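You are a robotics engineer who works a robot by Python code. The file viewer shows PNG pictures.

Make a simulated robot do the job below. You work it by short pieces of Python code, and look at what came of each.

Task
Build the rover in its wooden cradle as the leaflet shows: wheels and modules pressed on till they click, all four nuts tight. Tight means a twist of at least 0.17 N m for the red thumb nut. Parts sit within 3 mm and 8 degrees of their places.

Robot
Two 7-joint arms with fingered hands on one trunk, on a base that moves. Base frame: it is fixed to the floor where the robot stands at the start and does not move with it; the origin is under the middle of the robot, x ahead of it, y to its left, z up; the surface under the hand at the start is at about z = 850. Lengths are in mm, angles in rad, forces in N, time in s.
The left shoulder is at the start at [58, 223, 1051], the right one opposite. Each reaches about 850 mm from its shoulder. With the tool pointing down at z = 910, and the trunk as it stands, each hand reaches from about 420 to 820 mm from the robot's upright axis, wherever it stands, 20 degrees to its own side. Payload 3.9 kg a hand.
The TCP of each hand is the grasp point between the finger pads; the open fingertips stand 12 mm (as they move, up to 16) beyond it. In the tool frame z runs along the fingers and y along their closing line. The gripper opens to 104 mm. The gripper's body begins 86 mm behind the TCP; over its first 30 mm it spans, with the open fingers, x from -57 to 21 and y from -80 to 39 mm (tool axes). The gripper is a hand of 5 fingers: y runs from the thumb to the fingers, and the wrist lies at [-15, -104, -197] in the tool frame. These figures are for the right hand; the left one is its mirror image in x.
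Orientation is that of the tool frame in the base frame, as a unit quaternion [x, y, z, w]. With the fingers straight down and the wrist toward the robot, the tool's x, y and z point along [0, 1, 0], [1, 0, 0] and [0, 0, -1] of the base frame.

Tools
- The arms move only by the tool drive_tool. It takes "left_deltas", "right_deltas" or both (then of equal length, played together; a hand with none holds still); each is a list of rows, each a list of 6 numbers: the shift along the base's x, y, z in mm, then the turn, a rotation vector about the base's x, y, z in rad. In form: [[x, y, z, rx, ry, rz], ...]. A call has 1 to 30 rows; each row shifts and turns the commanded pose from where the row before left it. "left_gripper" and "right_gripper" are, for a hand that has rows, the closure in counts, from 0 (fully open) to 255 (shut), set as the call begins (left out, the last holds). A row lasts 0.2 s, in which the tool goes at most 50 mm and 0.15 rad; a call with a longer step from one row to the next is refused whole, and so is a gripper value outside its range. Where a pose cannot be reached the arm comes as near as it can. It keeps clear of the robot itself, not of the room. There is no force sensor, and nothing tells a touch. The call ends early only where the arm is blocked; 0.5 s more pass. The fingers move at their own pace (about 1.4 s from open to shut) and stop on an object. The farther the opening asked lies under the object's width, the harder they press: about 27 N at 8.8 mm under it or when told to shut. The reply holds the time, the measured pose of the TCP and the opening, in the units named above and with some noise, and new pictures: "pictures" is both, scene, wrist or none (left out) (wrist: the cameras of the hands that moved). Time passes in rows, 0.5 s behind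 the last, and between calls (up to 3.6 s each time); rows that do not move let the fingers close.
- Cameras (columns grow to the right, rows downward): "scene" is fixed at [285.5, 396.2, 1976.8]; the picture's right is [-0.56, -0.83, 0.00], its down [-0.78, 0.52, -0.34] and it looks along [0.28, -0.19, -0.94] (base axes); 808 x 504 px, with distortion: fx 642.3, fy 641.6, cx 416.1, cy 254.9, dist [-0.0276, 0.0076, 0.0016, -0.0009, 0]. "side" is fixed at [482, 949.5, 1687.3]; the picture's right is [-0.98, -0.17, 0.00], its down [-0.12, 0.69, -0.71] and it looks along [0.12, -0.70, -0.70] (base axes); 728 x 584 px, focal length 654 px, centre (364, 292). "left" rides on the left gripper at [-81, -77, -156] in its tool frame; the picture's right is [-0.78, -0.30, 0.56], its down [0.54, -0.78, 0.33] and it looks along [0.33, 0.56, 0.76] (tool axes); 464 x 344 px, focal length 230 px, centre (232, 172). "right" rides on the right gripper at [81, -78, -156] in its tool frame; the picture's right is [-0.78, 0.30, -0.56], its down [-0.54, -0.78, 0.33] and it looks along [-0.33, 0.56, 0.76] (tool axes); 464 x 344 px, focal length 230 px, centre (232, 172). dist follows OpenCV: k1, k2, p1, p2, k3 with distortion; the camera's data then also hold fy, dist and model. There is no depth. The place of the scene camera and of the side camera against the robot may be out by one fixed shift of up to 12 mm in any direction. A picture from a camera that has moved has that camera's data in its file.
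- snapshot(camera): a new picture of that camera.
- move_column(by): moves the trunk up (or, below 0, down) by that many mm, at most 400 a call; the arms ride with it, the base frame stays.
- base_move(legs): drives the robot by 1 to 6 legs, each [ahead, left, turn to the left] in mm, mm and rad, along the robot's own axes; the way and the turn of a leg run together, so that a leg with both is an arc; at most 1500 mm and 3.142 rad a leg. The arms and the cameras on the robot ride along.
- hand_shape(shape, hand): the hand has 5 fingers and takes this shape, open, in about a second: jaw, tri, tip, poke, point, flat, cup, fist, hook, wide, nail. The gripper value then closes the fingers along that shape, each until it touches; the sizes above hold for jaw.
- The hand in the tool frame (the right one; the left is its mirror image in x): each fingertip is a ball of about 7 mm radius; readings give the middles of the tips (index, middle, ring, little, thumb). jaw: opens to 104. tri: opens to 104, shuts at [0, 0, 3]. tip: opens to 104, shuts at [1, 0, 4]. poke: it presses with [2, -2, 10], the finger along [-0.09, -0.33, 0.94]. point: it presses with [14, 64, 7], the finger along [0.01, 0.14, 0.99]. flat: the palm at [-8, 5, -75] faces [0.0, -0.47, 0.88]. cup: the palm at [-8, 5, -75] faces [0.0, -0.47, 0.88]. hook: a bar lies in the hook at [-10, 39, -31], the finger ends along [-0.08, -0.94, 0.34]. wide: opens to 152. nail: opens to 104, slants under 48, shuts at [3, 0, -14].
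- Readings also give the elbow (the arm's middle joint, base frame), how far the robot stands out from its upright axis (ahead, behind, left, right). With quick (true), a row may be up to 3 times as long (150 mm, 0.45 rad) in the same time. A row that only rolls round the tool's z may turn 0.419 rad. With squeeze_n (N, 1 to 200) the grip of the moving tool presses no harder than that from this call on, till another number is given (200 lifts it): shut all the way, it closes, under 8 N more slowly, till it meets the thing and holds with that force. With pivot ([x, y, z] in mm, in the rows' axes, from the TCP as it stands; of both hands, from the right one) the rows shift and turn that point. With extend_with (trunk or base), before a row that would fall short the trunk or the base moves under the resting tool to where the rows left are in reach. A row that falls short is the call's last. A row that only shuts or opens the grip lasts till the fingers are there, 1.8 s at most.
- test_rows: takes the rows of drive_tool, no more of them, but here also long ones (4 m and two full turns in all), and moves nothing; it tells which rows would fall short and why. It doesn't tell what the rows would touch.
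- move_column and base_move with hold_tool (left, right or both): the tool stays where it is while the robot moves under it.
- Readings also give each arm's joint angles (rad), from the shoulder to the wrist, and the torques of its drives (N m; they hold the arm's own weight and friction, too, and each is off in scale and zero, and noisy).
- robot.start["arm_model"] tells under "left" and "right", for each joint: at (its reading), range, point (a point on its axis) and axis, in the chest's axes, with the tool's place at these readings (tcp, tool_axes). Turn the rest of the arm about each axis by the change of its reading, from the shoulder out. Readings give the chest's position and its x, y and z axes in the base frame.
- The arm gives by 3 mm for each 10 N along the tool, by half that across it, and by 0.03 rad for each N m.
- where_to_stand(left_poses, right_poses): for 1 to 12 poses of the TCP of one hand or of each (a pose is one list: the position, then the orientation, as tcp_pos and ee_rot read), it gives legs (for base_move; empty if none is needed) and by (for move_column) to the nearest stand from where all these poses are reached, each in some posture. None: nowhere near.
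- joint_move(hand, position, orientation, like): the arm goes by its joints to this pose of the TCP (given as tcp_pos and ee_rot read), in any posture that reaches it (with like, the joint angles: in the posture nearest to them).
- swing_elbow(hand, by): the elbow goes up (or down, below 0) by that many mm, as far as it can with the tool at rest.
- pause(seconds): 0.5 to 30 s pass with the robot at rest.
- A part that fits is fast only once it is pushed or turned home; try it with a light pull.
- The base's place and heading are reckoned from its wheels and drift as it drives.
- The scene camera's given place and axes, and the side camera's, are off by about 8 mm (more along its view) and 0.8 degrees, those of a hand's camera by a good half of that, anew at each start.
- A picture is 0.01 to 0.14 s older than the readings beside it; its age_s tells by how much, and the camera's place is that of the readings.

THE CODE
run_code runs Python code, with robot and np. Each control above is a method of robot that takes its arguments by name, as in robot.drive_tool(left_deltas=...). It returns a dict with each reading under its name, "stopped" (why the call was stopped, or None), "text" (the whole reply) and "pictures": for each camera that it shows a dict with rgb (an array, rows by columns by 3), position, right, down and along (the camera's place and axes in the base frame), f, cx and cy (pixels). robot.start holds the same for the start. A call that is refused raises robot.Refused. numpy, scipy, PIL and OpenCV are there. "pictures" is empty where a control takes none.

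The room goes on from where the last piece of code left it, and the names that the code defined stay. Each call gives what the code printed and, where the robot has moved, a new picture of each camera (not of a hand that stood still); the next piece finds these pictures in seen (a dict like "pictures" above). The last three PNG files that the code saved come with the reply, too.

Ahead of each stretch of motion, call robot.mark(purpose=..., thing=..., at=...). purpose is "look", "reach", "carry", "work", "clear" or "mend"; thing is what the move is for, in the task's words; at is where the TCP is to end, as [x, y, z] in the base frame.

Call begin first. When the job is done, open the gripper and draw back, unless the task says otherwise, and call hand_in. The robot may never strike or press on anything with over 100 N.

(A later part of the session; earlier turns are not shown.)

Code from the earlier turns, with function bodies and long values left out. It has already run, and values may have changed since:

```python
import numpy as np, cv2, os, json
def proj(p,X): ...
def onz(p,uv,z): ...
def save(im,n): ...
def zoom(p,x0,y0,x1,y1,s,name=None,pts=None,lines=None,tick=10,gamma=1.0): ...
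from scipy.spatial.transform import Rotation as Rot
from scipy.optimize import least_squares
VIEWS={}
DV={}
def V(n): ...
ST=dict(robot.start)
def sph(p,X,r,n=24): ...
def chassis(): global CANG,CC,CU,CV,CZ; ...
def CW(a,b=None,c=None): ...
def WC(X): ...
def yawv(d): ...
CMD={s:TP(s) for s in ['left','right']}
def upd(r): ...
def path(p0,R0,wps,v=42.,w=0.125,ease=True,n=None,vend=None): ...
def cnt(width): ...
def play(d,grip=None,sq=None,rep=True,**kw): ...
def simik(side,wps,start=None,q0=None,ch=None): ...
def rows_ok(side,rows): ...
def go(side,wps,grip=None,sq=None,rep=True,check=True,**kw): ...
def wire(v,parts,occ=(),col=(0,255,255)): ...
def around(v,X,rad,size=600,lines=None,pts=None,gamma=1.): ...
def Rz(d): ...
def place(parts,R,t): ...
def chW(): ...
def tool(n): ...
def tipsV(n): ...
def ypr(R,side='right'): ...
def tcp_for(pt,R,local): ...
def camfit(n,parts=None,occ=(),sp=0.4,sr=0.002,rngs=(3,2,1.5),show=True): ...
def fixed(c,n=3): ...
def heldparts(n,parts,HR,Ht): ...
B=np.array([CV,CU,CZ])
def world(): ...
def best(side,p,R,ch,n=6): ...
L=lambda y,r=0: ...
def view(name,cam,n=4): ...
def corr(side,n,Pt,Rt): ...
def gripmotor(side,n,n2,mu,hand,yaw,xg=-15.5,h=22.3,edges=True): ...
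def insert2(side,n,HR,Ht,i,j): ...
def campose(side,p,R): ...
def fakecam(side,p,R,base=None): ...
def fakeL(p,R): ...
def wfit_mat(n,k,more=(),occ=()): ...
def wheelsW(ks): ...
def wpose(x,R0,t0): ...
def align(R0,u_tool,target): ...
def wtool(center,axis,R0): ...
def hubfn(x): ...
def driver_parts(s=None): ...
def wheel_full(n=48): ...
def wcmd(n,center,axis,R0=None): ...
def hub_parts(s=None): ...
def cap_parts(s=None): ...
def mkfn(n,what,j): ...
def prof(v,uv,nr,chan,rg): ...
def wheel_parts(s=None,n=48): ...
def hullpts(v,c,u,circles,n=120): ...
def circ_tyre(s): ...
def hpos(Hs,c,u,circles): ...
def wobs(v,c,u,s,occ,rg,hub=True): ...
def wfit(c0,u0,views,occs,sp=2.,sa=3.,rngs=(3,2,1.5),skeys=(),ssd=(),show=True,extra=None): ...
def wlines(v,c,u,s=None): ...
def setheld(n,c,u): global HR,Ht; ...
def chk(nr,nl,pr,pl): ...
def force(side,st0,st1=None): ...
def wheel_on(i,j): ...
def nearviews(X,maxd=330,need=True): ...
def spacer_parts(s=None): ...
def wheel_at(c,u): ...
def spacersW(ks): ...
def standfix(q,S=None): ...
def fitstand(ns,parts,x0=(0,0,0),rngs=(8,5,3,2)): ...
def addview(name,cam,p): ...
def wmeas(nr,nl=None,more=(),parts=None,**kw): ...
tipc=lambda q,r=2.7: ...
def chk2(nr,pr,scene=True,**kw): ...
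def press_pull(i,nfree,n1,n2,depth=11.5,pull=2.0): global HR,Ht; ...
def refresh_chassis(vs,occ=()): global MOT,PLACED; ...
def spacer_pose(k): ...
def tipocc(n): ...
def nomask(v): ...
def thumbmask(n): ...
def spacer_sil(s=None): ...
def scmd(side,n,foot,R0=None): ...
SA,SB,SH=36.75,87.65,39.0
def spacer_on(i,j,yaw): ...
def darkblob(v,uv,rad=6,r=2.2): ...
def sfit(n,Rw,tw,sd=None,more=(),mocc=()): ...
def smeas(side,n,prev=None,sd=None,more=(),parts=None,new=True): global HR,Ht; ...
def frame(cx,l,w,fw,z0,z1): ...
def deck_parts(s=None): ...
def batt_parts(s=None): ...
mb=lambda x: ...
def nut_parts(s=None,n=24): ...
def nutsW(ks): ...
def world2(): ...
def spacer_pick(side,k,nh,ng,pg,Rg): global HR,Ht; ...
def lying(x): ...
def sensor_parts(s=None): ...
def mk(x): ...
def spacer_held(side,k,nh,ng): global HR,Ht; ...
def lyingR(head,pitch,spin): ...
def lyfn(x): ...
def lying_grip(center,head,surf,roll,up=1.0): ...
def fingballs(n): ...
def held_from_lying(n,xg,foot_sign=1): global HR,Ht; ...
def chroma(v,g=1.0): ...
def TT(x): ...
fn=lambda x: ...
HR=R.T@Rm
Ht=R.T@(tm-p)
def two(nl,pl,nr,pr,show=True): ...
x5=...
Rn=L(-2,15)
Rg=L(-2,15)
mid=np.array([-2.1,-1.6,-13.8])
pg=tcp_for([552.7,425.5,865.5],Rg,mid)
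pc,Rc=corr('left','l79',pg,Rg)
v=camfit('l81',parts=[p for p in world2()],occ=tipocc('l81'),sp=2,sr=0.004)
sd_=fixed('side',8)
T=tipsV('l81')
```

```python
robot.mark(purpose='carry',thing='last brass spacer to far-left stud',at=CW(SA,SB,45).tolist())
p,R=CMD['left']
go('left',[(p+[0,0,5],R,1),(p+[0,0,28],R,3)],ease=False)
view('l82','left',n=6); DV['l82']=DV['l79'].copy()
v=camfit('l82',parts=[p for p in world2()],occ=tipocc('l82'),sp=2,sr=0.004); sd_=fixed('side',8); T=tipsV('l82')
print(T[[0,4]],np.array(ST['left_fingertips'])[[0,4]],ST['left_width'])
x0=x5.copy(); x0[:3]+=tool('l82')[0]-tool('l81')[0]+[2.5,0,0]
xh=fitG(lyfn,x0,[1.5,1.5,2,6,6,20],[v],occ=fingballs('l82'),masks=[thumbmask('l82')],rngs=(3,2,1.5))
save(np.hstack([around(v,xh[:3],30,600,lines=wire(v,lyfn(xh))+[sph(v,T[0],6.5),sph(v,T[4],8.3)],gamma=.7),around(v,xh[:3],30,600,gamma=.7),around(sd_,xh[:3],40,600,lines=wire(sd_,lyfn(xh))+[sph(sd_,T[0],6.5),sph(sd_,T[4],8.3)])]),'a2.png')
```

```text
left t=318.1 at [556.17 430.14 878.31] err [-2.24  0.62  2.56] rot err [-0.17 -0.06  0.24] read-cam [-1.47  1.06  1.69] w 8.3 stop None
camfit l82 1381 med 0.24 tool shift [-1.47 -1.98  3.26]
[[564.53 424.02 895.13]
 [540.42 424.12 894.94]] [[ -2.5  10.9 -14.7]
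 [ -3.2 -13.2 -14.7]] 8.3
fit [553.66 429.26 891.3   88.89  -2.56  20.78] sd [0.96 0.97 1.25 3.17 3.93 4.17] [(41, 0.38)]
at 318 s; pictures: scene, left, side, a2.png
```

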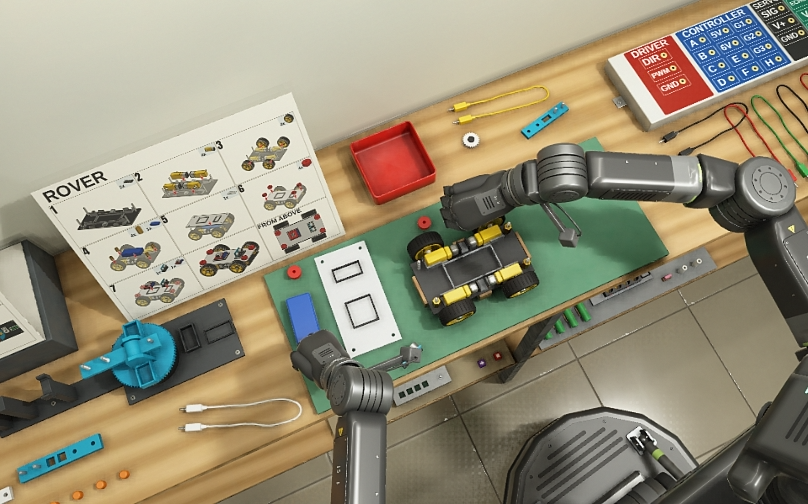

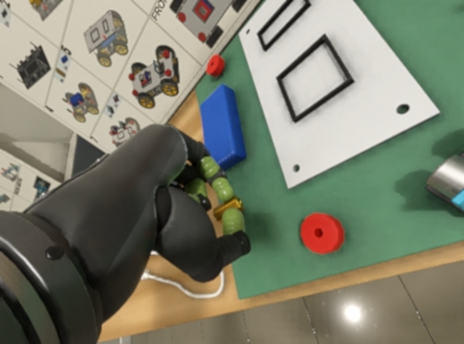

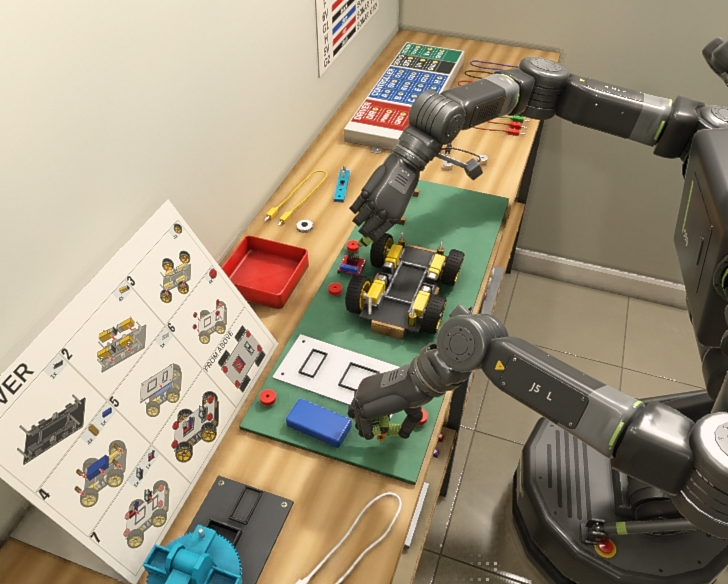

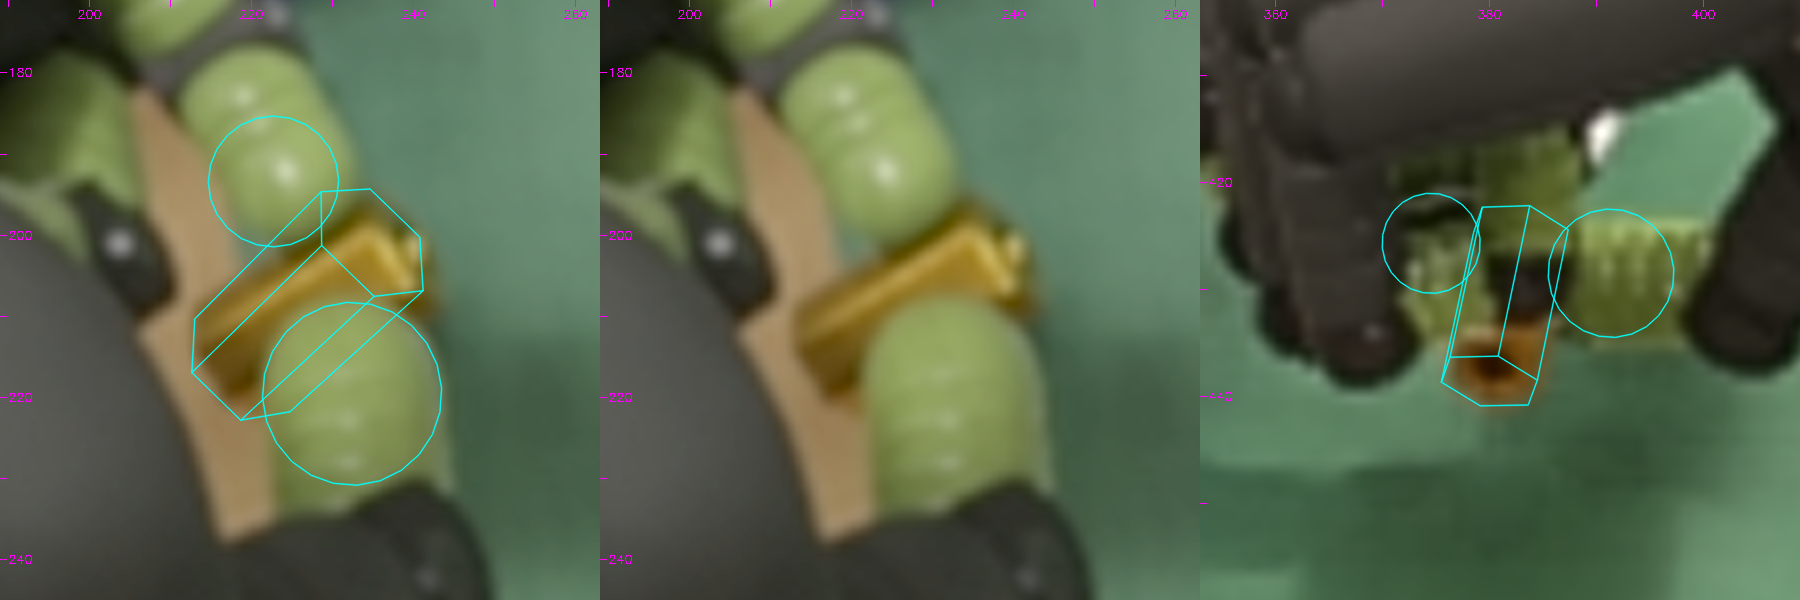

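```python
v=V('l82'); sd_=fixed('side',10); T=tipsV('l82')
msd=np.ones(sd_['rgb'].shape[:2],np.uint8); msd[433:445,374:388]=0
ims=[]
for sp0 in (0,20,40):
    xh=fitG(lyfn,[552.8,428.5,893,90,15,sp0],[1.5,1.5,1.5,6,6,15],[v,sd_],occ=fingballs('l82'),masks=[thumbmask('l82'),msd],rngs=(3,2,1.5))
    ims.append(np.vstack([around(v,xh[:3],22,600,lines=wire(v,lyfn(xh)),gamma=.7),around(sd_,xh[:3],22,600,lines=wire(sd_,lyfn(xh)),gamma=.7)]))
save(np.hstack(ims),'a2.png')
```

```text
fit [551.94 428.14 892.1   91.04  14.86  19.34] sd [0.35 0.39 0.4  1.85 2.03 4.04] [(62, 0.2), (28, 0.47)]
fit [553.05 431.01 891.81  92.72  25.78  36.82] sd [0.38 0.36 0.46 2.19 2.12 5.38] [(47, 0.38), (31, 0.2)]
fit [552.38 428.36 891.81  88.41  16.23  38.98] sd [0.33 0.42 0.39 1.71 1.98 3.27] [(58, 0.17), (29, 0.43)]
at 318 s; pictures: a2.png
```

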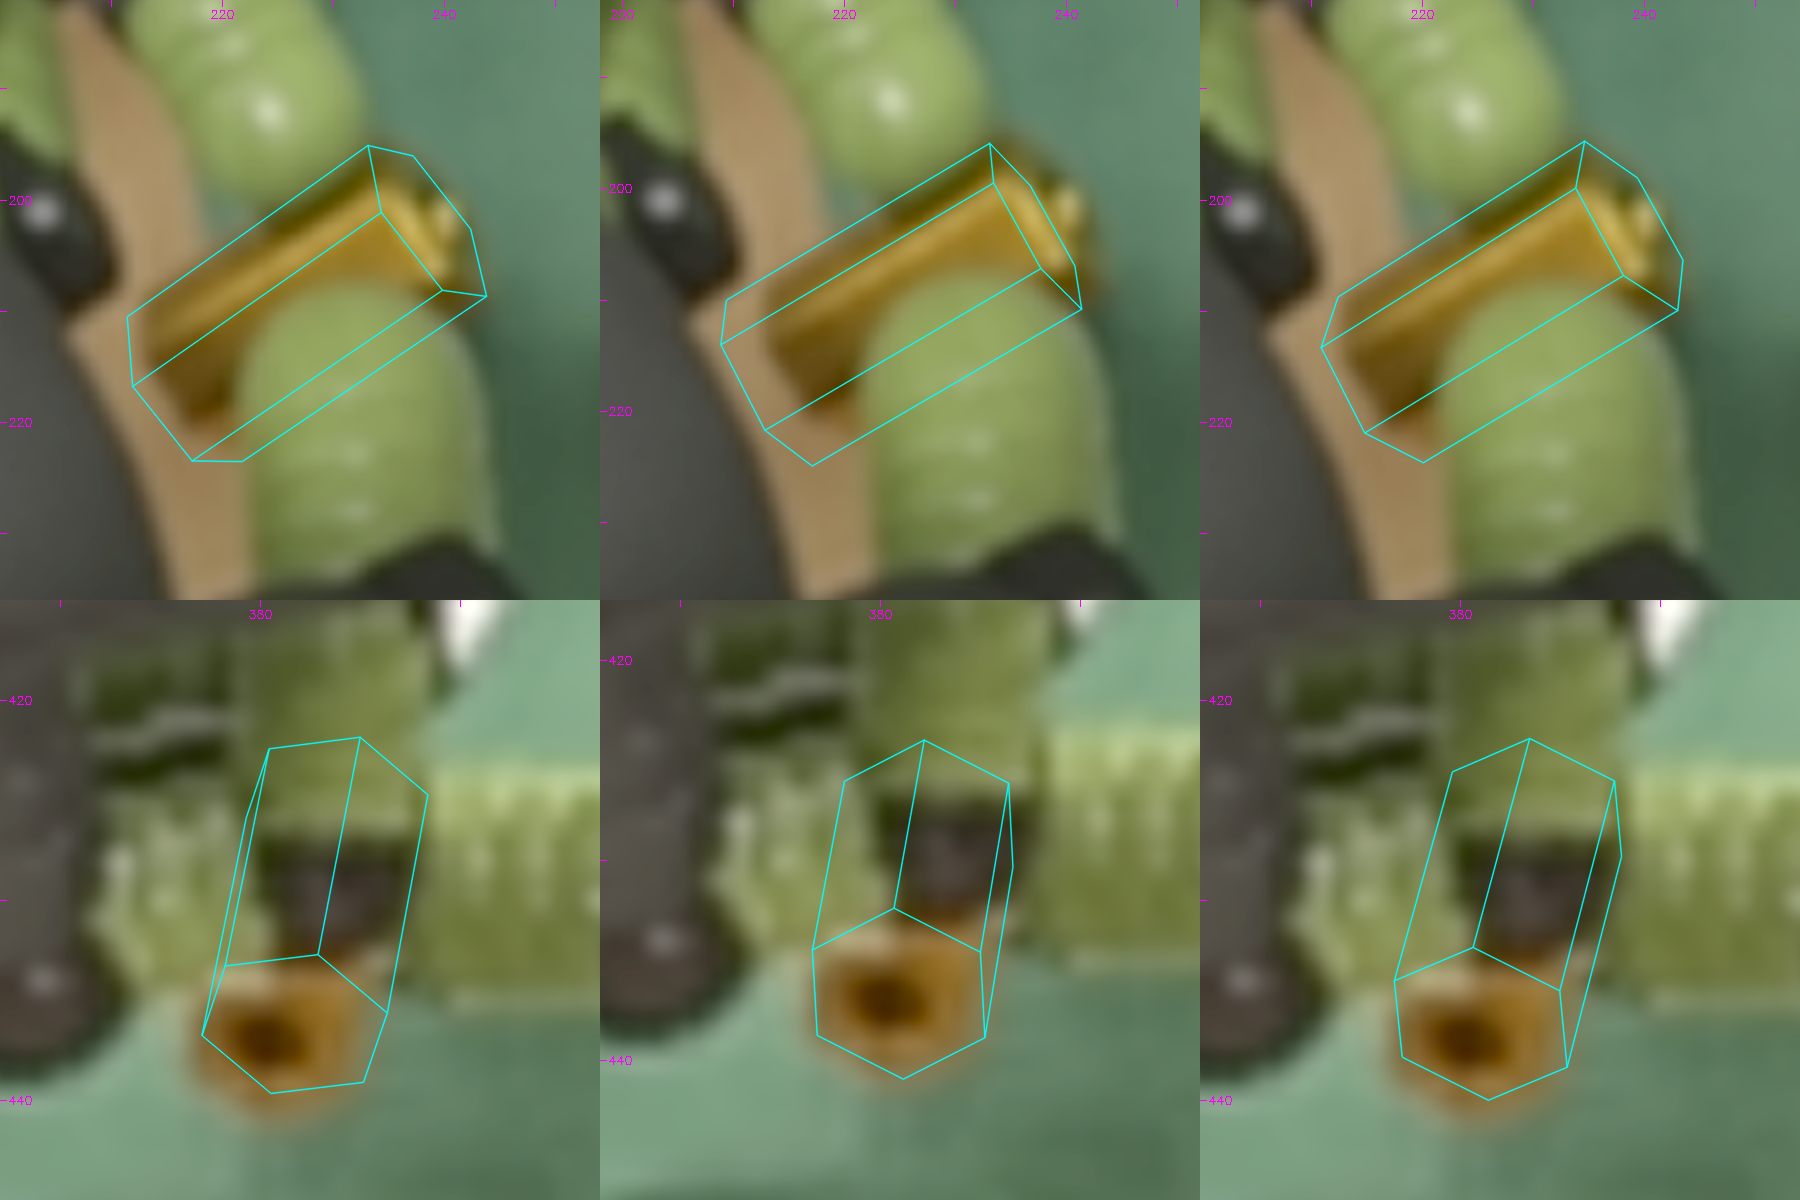

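```python
xh=np.array([552.4,428.2,891.9,89,16,39]); held_from_lying('l82',xh); HS=(HR.copy(),Ht.copy())
R0=align(L(-6,-90),HR[:,2],CZ); print(ypr(R0,'left'))
Rt=Rot.from_rotvec(np.radians(3.5)*yawv(-6)).as_matrix()@R0; print(ypr(Rt,'left'),Rt@HR[:,2],Rt[:,2])
foot=CW(SA,SB,47); pt=foot-Rt@Ht; pc=pt-np.array([-3.5,2.8,2.8]); print(pt)
p,R=CMD['left']
wps=[(p+[2,-8,30],R,2),(np.array([575,345,950.]),L(-5,-35)),(pc+[0,35,18],Rot.from_rotvec(np.radians(8)*yawv(-6)).as_matrix()@Rt),(pc,Rt,3)]
simik('left',wps); print(rows_ok('left',path(p,R,wps)[0]))
```

```text
in hand [ 11.82  -1.52 -10.82] [-1.    0.01  0.02]
[ -5.99  -0.63 -91.07]
[ -6.04  -0.65 -87.57] [-0.01 -0.06  1.  ] [-0.1  -0.99 -0.04]
[611.86 186.9  942.53]
[560. 422. 906.] q [ 2.17  1.13 -1.96  1.76  1.17 -1.12  0.61] err 0.1 0.000 elbow [ 192.  542. 1106.] wrist [ 454.  390. 1100.]
[575. 345. 950.] q [ 1.99  1.18 -1.74  1.48  2.09 -0.88  0.27] err 0.0 0.000 elbow [ 188.  548. 1080.] wrist [ 482.  479. 1103.]
[615. 219. 958.] q [ 1.44  0.96 -1.31  1.33  2.8  -0.68 -0.01] err 0.0 0.000 elbow [242. 511. 992.] wrist [532. 426. 977.]
[615. 184. 940.] q [ 1.24  0.88 -1.14  1.34  2.83 -0.63 -0.06] err 0.0 0.000 elbow [247. 493. 949.] wrist [532. 392. 932.]
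every row is in reach
at 318 s; pictures: scene, side
```

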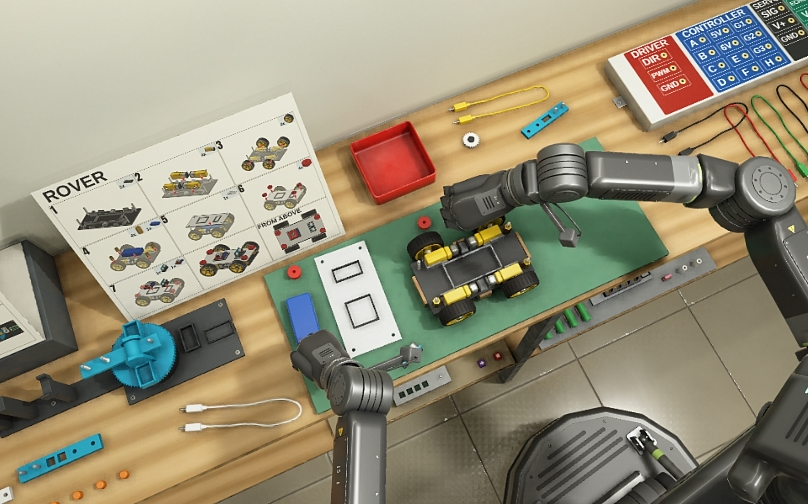

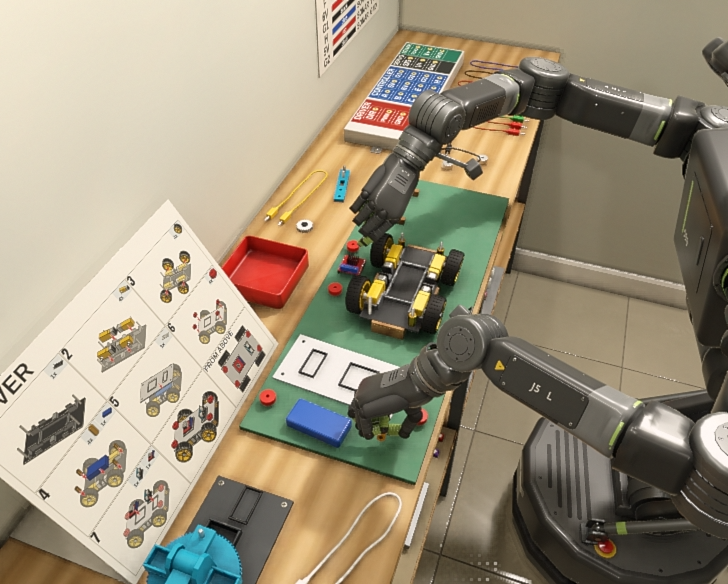

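```python
wps[-1]=(pc+[0,0,3],Rt,3)
go('left',wps,w=0.11)
view('l83','left',n=6); DV['l83']=DV['l71'].copy(); view('r86','right',n=6); DV['r86']=DV['r84'].copy()
hp=heldparts('l83',spacer_parts(),*HS); v=camfit('l83',parts=world(),occ=tipocc('l83')+hp,sp=2,sr=0.003); vr=camfit('r86',parts=world(),occ=hp,sp=1.2,sr=0.003)
hp=heldparts('l83',spacer_parts(),*HS); p,R=tool('l83'); print(WC(p+R@HS[1]),np.array(ST['left_fingertips'])[[0,4]],ST['left_joint angles'])
tm=p+R@HS[1]
save(np.hstack([around(v,tm,35,600,lines=wire(v,hp)+wire(v,chW(),hp,col=(255,0,255))),around(vr,tm,35,600,lines=wire(vr,hp)+wire(vr,chW(),hp,col=(255,0,255))),around(vr,tm,90,600)]),'a2.png')
```

```text
left t=322.8 at [612.86 184.95 946.71] err [-2.5   0.85  3.98] rot err [-0.24  0.   -0.17] read-cam [ 0.34  2.65 -0.01] w 7.2 stop None
camfit l83 729 med 0.47 tool shift [-0.85  0.55 -1.14]
camfit r86 1908 med 0.36 tool shift [ 0.3  -0.18 -0.05]
[36.48 88.74 50.  ] [[ -3.3  10.4 -12.8]
 [ -1.8 -12.8 -15.6]] [1.147, 0.855, -0.965, 1.367, 2.646, -0.651, 0.066]
at 323 s; pictures: scene, left, side, a2.png
```

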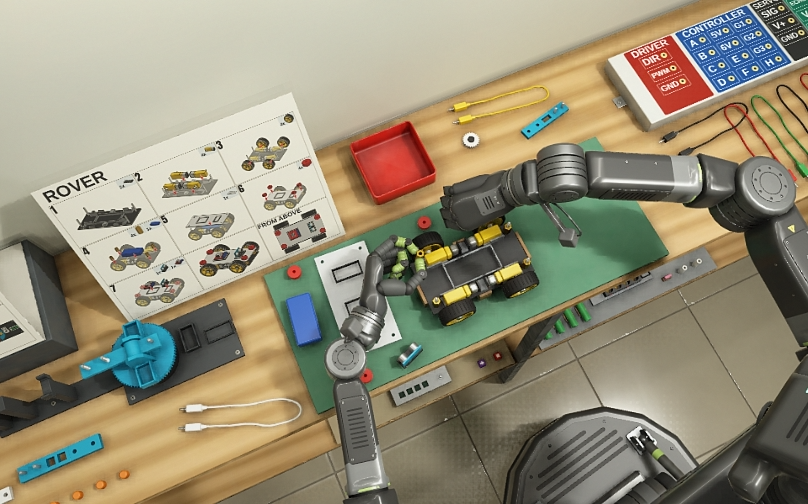

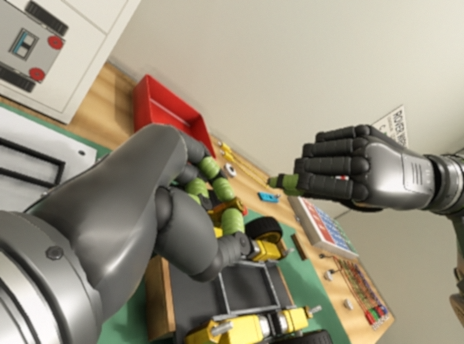

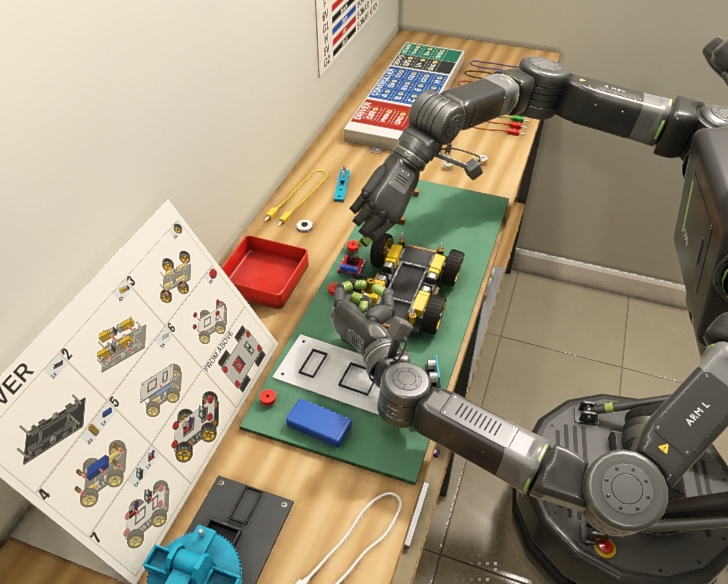

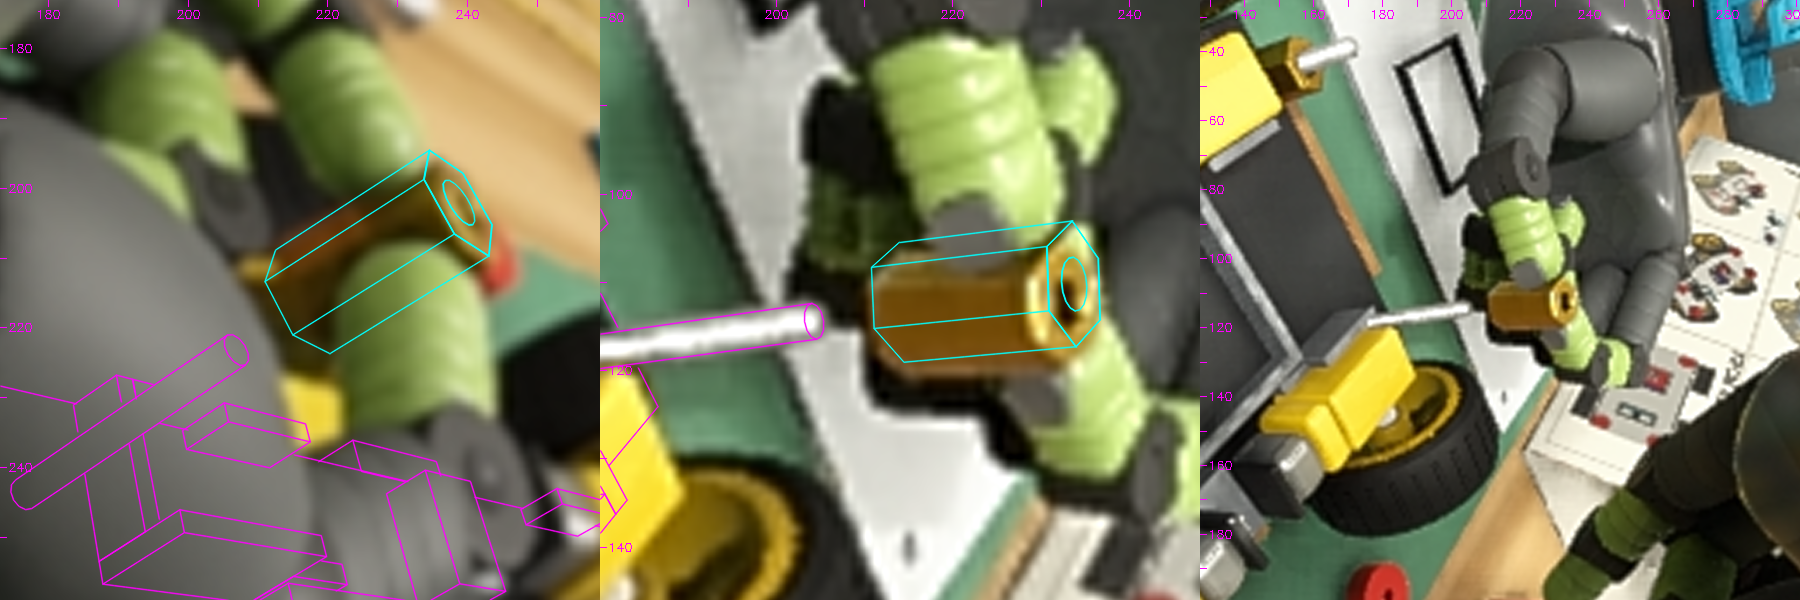

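```python
def two2(nl,pl,nr,pr,new=True,sd=[1.5,1.5,1.5,4,4,15],target=(SA,SB)):
    global HS
    if new: view(nl,'left',n=6); DV[nl]=DV[pl].copy(); view(nr,'right',n=6); DV[nr]=DV[pr].copy()
    hp=heldparts(nl,spacer_parts(),*HS); v=camfit(nl,parts=world2(),occ=tipocc(nl)+hp,sp=2,sr=0.003,show=True); vr=camfit(nr,parts=world(),occ=hp,sp=1.2,sr=0.003,show=False)
    p,R=tool(nl); Rw=R@HS[0]; tw=p+R@HS[1]; mid=tw+11*Rw[:,2]
    def TT(x): D=Rot.from_rotvec(np.radians(x[3:]@B)).as_matrix(); return D@Rw,mid+x[:3]@B-11*(D@Rw)[:,2]
    fn=lambda x:place(spacer_sil(),*TT(x))
    x=fitG(fn,np.zeros(6),sd,[v,vr],occ=fingballs(nl),masks=[nailmask(nl),None],rngs=(3,2,1.5,1.2)); Rm,tm=TT(x)
    print('foot',WC(tm),'tilt',np.degrees(B@Rm[:,2])[:2],'tool-cmd',B@(p-CMD['left'][0]),'tips',np.array(ST['left_fingertips'])[[0,4]].ravel())
    sc=fixed('scene',6)
    save(np.vstack([np.hstack([around(chroma(v),tm+[0,0,10],22,600,lines=wire(v,fn(x))),around(vr,tm+[0,0,2],24,600,lines=wire(vr,fn(x))+wire(vr,chW(),fn(x),col=(255,0,255))),around(sc,tm+[0,0,10],24,600,lines=wire(sc,fn(x)))]),np.hstack([around(v,tm+[0,0,10],22,600,gamma=.6),around(vr,tm+[0,0,2],24,600),around(sc,tm+[0,0,10],24,600)])]),'a.png')
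    HS=(R.T@Rm,R.T@(tm-p))
    return Rm,tm
def nailmask(n):
    v=V(n); m=nomask(v); T=tipsV(n); p,R=tool(n)
    for s_ in np.linspace(0,1,6): cv2.fillPoly(m,[sph(v,T[4]+R@np.array([0,-22*s_,0]),8.3).round().astype(np.int32)],1)
    return m
Rm,tm=two2('l83',None,'r86',None,new=False)
v=V('l83'); save(zoom(v,0,0,464,344,3,lines=wire(v,world2(),tipocc('l83'))),'b.png')
```

```text
camfit l83 989 med 0.38 tool shift [-0.97  0.87 -0.68]
fit [ 0.75 -0.68 -1.21 -1.63 -5.99  4.7 ] sd [0.18 0.24 0.12 1.09 0.89 5.17] [(67, 0.23), (87, 0.39)]
foot [38.18 88.12 49.32] tilt [-5.73 -2.03] tool-cmd [-4.35  3.61  3.3 ] tips [ -3.3  10.4 -12.8  -1.8 -12.8 -15.6]
at 323 s; pictures: a.png, b.png
```

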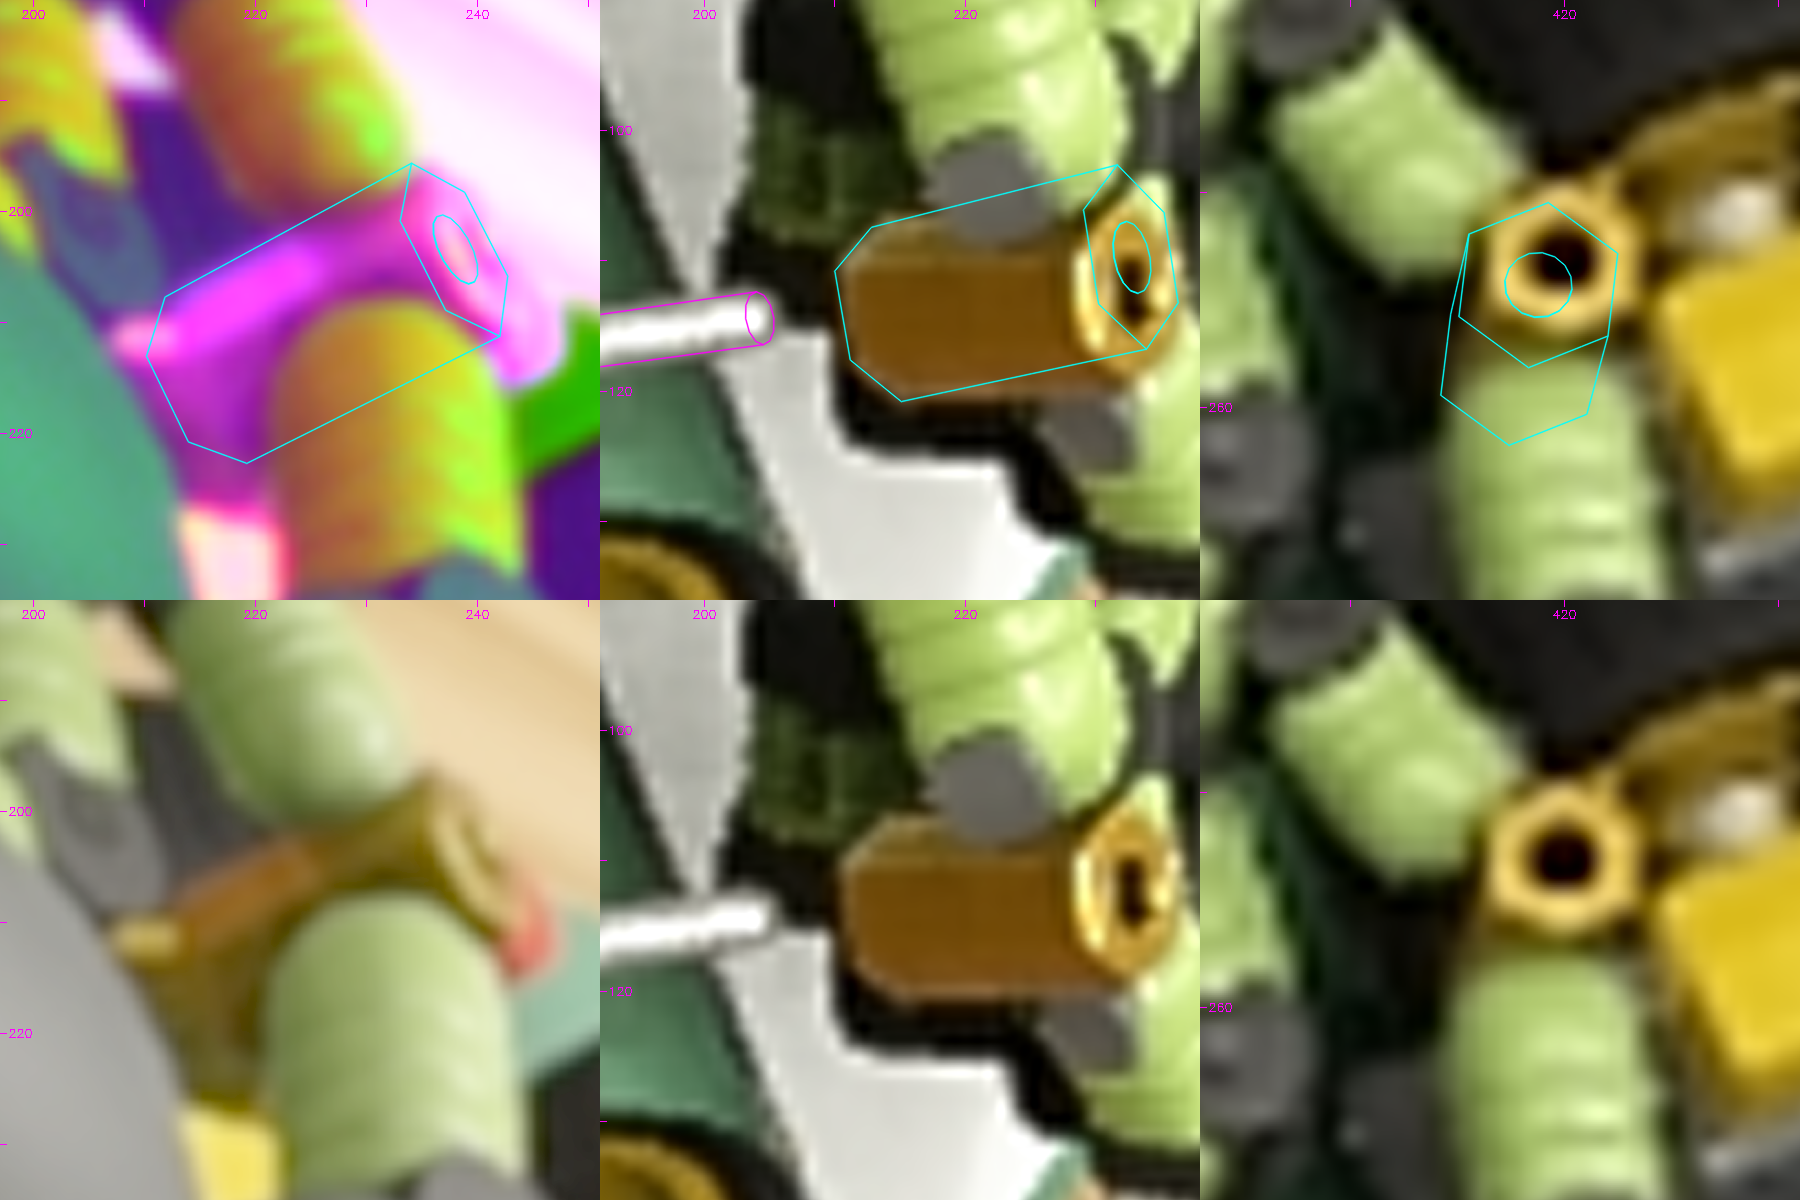

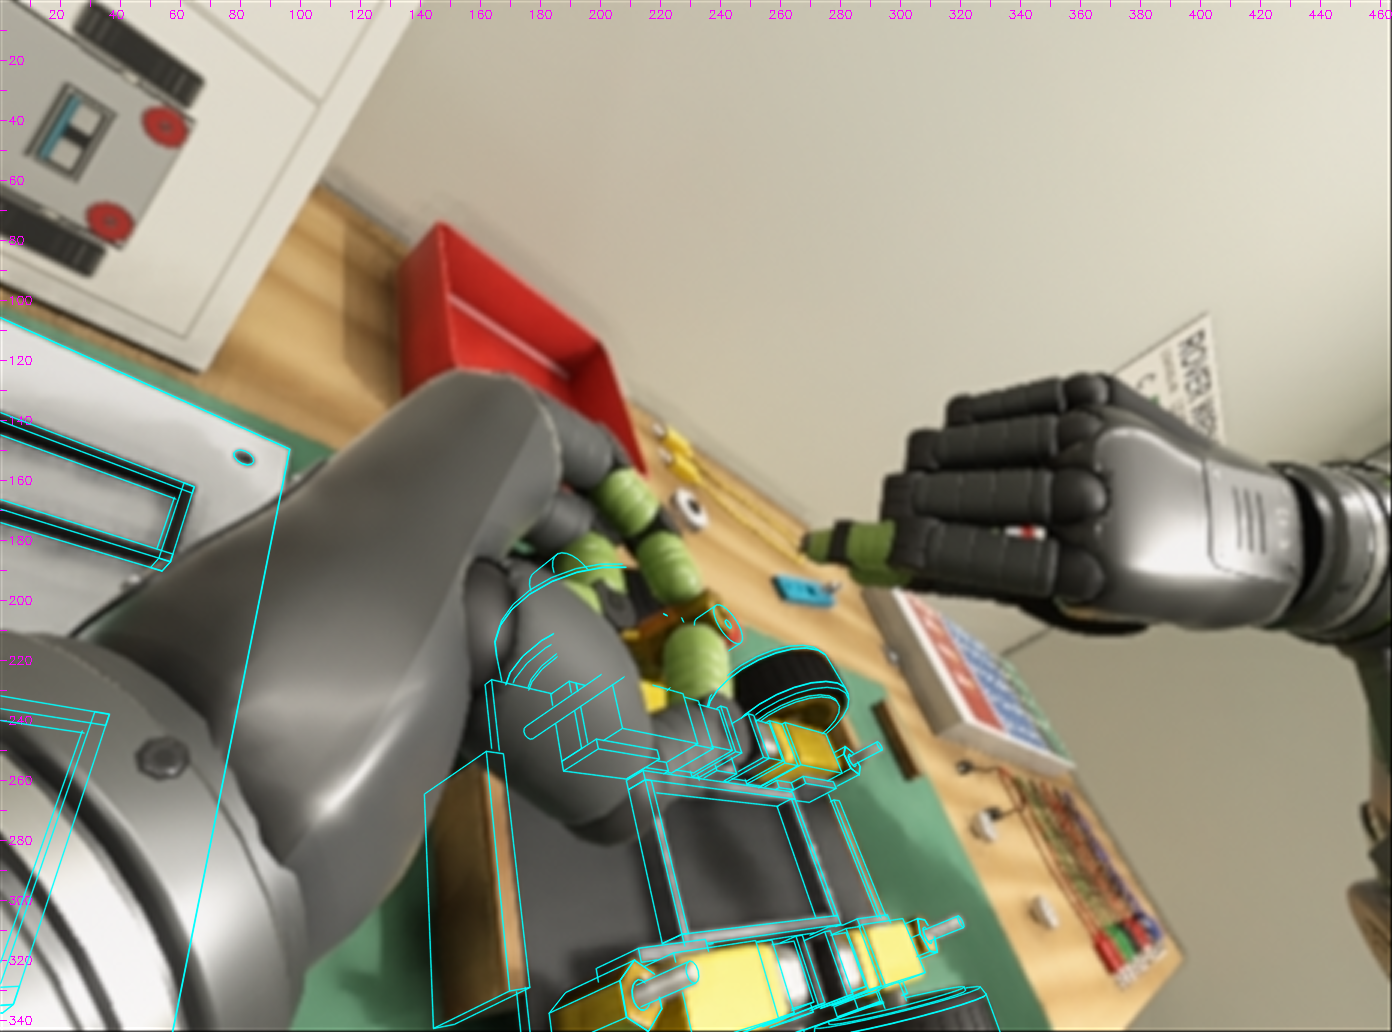

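```python
v=V('l83'); vr=V('r86'); sc=fixed('scene',8)
obs=[(v,np.array([238.6,203.1])),(vr,np.array([232.5,111.9])),(sc,np.array([419.86,253.1]))]
def tri2(obs):
    r=least_squares(lambda X:np.concatenate([proj(v_,X)[0]-u for v_,u in obs]),CW(SA,SB,60)); return r.x,r.fun
for o in (obs,obs[:2],obs[1:]):
    X,e=tri2(o); print(WC(X),e)
top=tri2(obs)[0]
fo=np.ravel(onz(vr,np.array([214.3,113.6]),top[2]-23)); print(WC(fo), WC(vr['position']),WC(v['position']))
```

```text
[37.09 85.25 71.96] [ 0.18 -0.15 -0.26  0.01 -0.27  0.14]
[37.07 85.43 71.96] [ 0.06 -0.18 -0.21 -0.11]
[36.92 84.82 72.47] [0.01 0.01 0.   0.02]
[38.48 89.69 48.96] [ -57.24 -101.49  173.57] [-54.01 228.01 145.74]
at 323 s; pictures: none, as the robot has not moved
```

```python
def axisR(ta,tb,spin):
    u=np.array([np.tan(np.radians(ta)),np.tan(np.radians(tb)),1])@B; u/=np.linalg.norm(u)
    return align(Rz(spin),np.array([0,0,1.]),u)
def topfn(x): R=axisR(*x[3:]); return place(spacer_sil(),R,CW(*x[:3])-23*R[:,2])
mr=nomask(vr); cv2.circle(mr,(222,104),6,1,-1); cv2.circle(mr,(229,124),4,1,-1)
ml=nailmask('l83'); cv2.circle(ml,(210,212),4,1,-1)
ims=[]
for tb,sp in ((-4,0),(-8,20),(-8,40)):
    x=fitG(topfn,[37.1,85.25,72,0,tb,sp],[.3,.3,.3,5,5,15],[v,vr,sc],occ=fingballs('l83'),masks=[ml,mr,None],rngs=(2,1.5,1.2))
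    R=axisR(*x[3:]); print(WC(CW(*x[:3])-23*R[:,2])); X=CW(37,87,61)
    ims.append(np.vstack([around(v,X,20,500,lines=wire(v,topfn(x)),gamma=.6),around(vr,X,20,500,lines=wire(vr,topfn(x)),gamma=.7),around(sc,X,20,500,lines=wire(sc,topfn(x)),gamma=.7)]))
save(np.hstack(ims),'a2.png')
```

```text
fit [37.33 84.97 72.28 -1.93 -7.66 14.75] sd [0.16 0.16 0.11 0.83 0.98 4.74] [(64, 0.35), (90, 0.32), (47, 0.19)]
[38.1  88.04 49.49]
fit [37.36 84.98 72.24 -1.78 -7.68 16.88] sd [0.16 0.16 0.11 0.82 0.96 4.76] [(67, 0.38), (91, 0.3), (50, 0.22)]
[38.07 88.05 49.46]
fit [37.29 84.89 72.29 -2.   -7.86 23.79] sd [0.15 0.16 0.11 0.8  0.96 4.66] [(63, 0.35), (94, 0.31), (50, 0.14)]
[38.08 88.04 49.52]
at 323 s; pictures: a2.png
```

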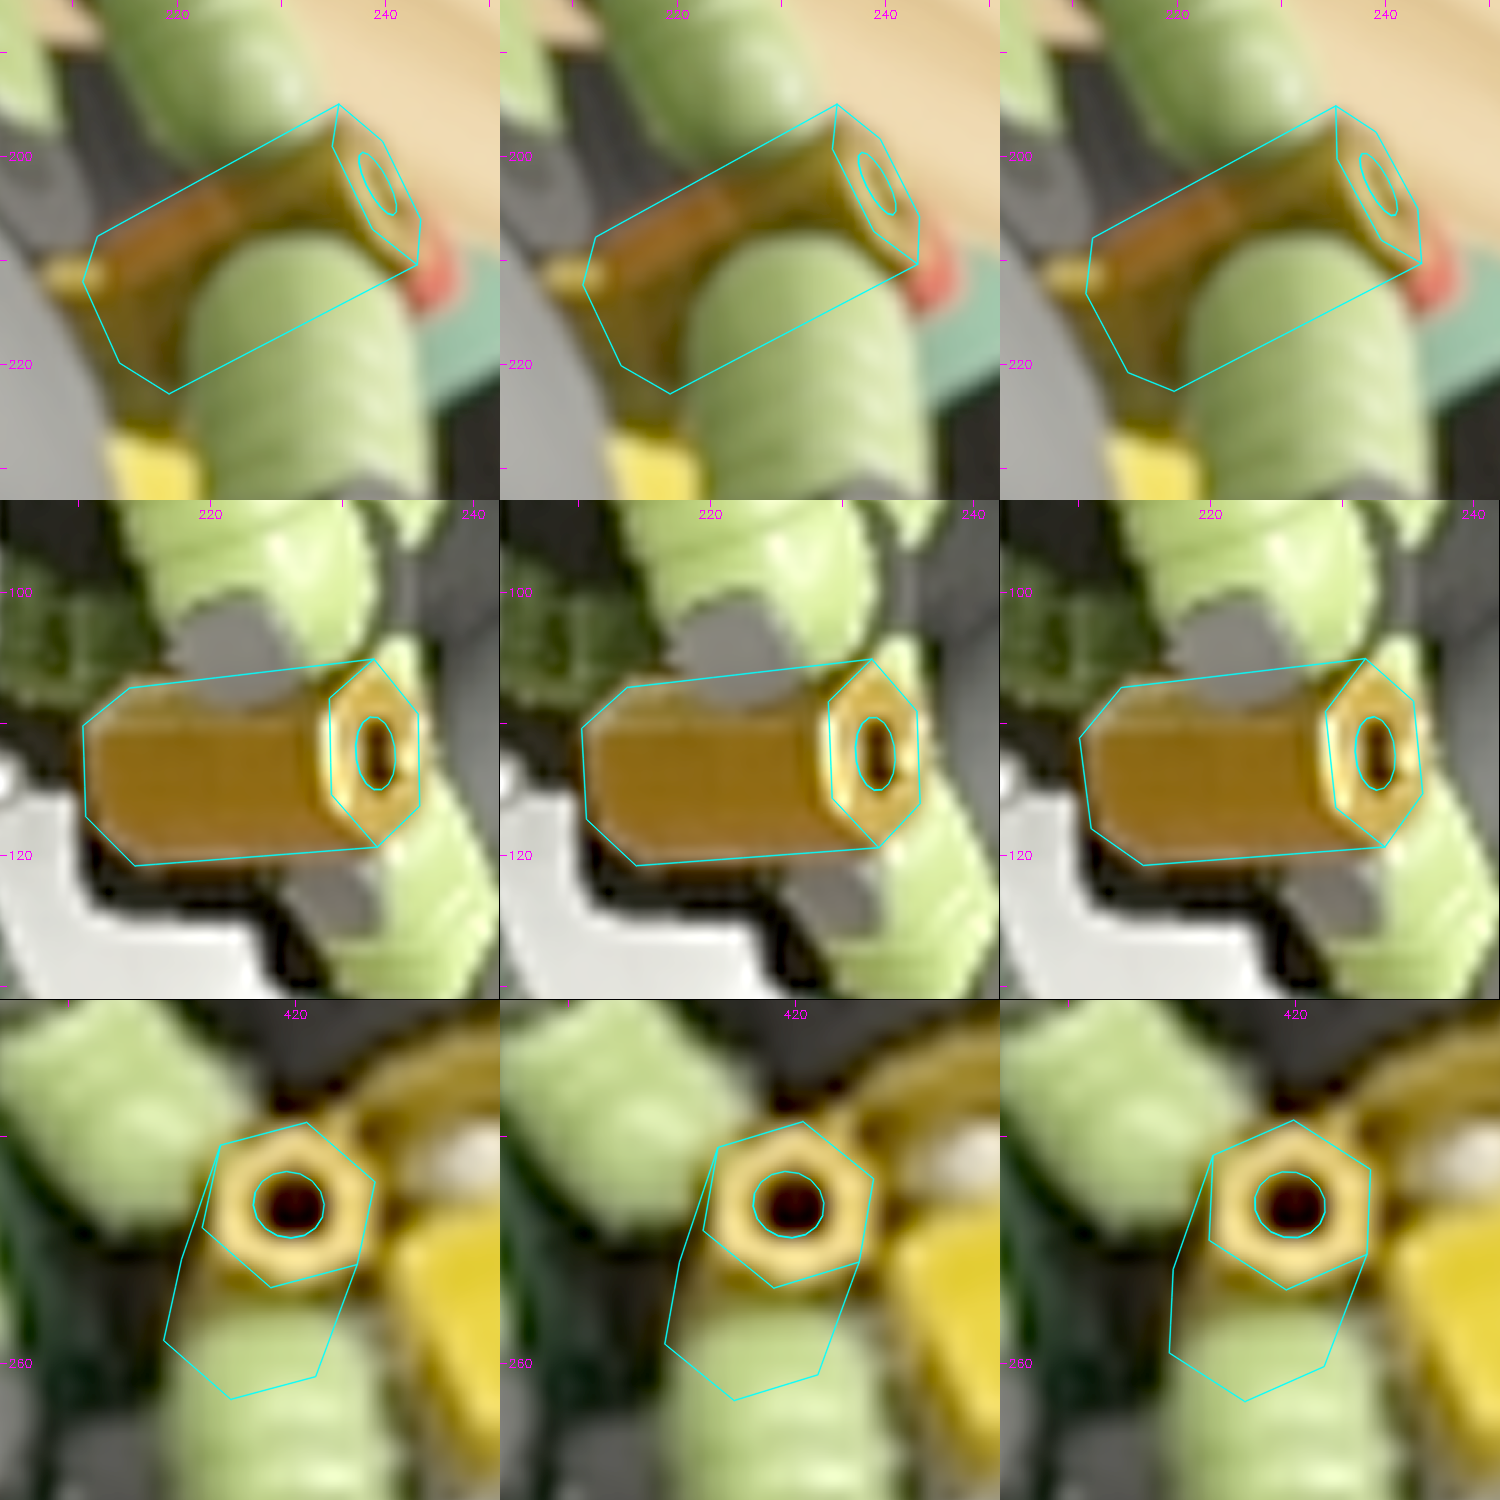

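```python
xt=x.copy(); xt[5]=18; Rm=axisR(*xt[3:]); tm=CW(*xt[:3])-23*Rm[:,2]; p,R=tool('l83'); HS=(R.T@Rm,R.T@(tm-p)); print(HS[1],HS[0][:,2])
u=axisR(1.0,-5,0)[:,2]; Rt=align(R,HS[0][:,2],u); pt=CW(SA,SB+0.2,42.0)-Rt@HS[1]; pc,Rc=corr('left','l83',pt,Rt)
print(ypr(Rt,'left'),'wrist',pt+Rt@[15,-104,-197])
go('left',[(pc+[0,0,2.5],Rc,2),(pc,Rc,2)],ease=False)
def three(nl,pl,nr,pr,sd=[1,1,1,1,1.5,4]):
    global HS
    view(nl,'left',n=6); DV[nl]=DV[pl].copy(); view(nr,'right',n=6); DV[nr]=DV[pr].copy()
    hp=heldparts(nl,spacer_parts(),*HS); v=camfit(nl,parts=world2(),occ=tipocc(nl)+hp,sp=2,sr=0.003,show=False); vr=camfit(nr,parts=world(),occ=hp,sp=1.2,sr=0.003,show=False); sc=fixed('scene',8)
    p,R=tool(nl); Rw=R@HS[0]; tw=p+R@HS[1]; mid=tw+16*Rw[:,2]
    def TT(x): D=Rot.from_rotvec(np.radians(x[3:]@B)).as_matrix(); return D@Rw,mid+x[:3]@B-16*(D@Rw)[:,2]
    fn=lambda x:place(spacer_sil(),*TT(x))
    mr=nomask(vr); T=tipsV(nl)
    for X,r_ in ((T[4]+R@[0,3,8],5.5),(T[0]+R@[0,-1,7],4)): cv2.fillPoly(mr,[sph(vr,X,r_).round().astype(np.int32)],1)
    x=fitG(fn,np.zeros(6),sd,[v,vr,sc],occ=fingballs(nl),masks=[nailmask(nl),mr,None],rngs=(2,1.5,1.2)); Rm,tm=TT(x)
    print('foot',WC(tm),'top',WC(tm+23*Rm[:,2]),'tilt',np.degrees(B@Rm[:,2])[:2],'tool-cmd',B@(p-CMD['left'][0]),'tips',np.array(ST['left_fingertips'])[[0,4]].ravel())
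    save(np.vstack([np.hstack([around(v,tm+[0,0,10],22,500,lines=wire(v,fn(x)),gamma=.6),around(vr,tm+[0,0,4],24,500,lines=wire(vr,fn(x))+wire(vr,chW(),fn(x),col=(255,0,255))),around(sc,tm+[0,0,10],24,500,lines=wire(sc,fn(x)))]),np.hstack([around(v,tm+[0,0,10],22,500,gamma=.6),around(vr,tm+[0,0,4],24,500,gamma=.7),around(vr,tm+[0,30,-20],100,500,gamma=.7)])]),'a2.png')
    return Rm,tm
Rm,tm=three('l84','l83','r87','r86'); print(force('left',VIEWS['l83']['st']))
```

```text
[12.77  0.15 -9.64] [-1.   -0.03  0.09]
[ -5.6    1.67 -90.29] wrist [526.32 395.11 926.81]
left t=323.8 at [615.17 185.65 938.19] err [0.36 1.   2.53] rot err [-0.01  0.01  0.11] read-cam [-2.07  0.05  0.51] w 7.2 stop None
fit [ 0.22 -0.42 -0.23  0.75 -0.29  1.35] sd [0.16 0.18 0.11 0.71 0.82 3.09] [(72, 0.34), (81, 0.21), (49, 0.16)]
foot [37.98 87.04 41.01] top [38.38 84.72 63.89] tilt [ 1.02 -5.77] tool-cmd [-3.33  3.01  2.51] tips [ -3.3  10.4 -12.8  -1.8 -12.8 -15.6]
[ 0.33 -1.18  0.44]
at 324 s; pictures: scene, left, side, a2.png
```

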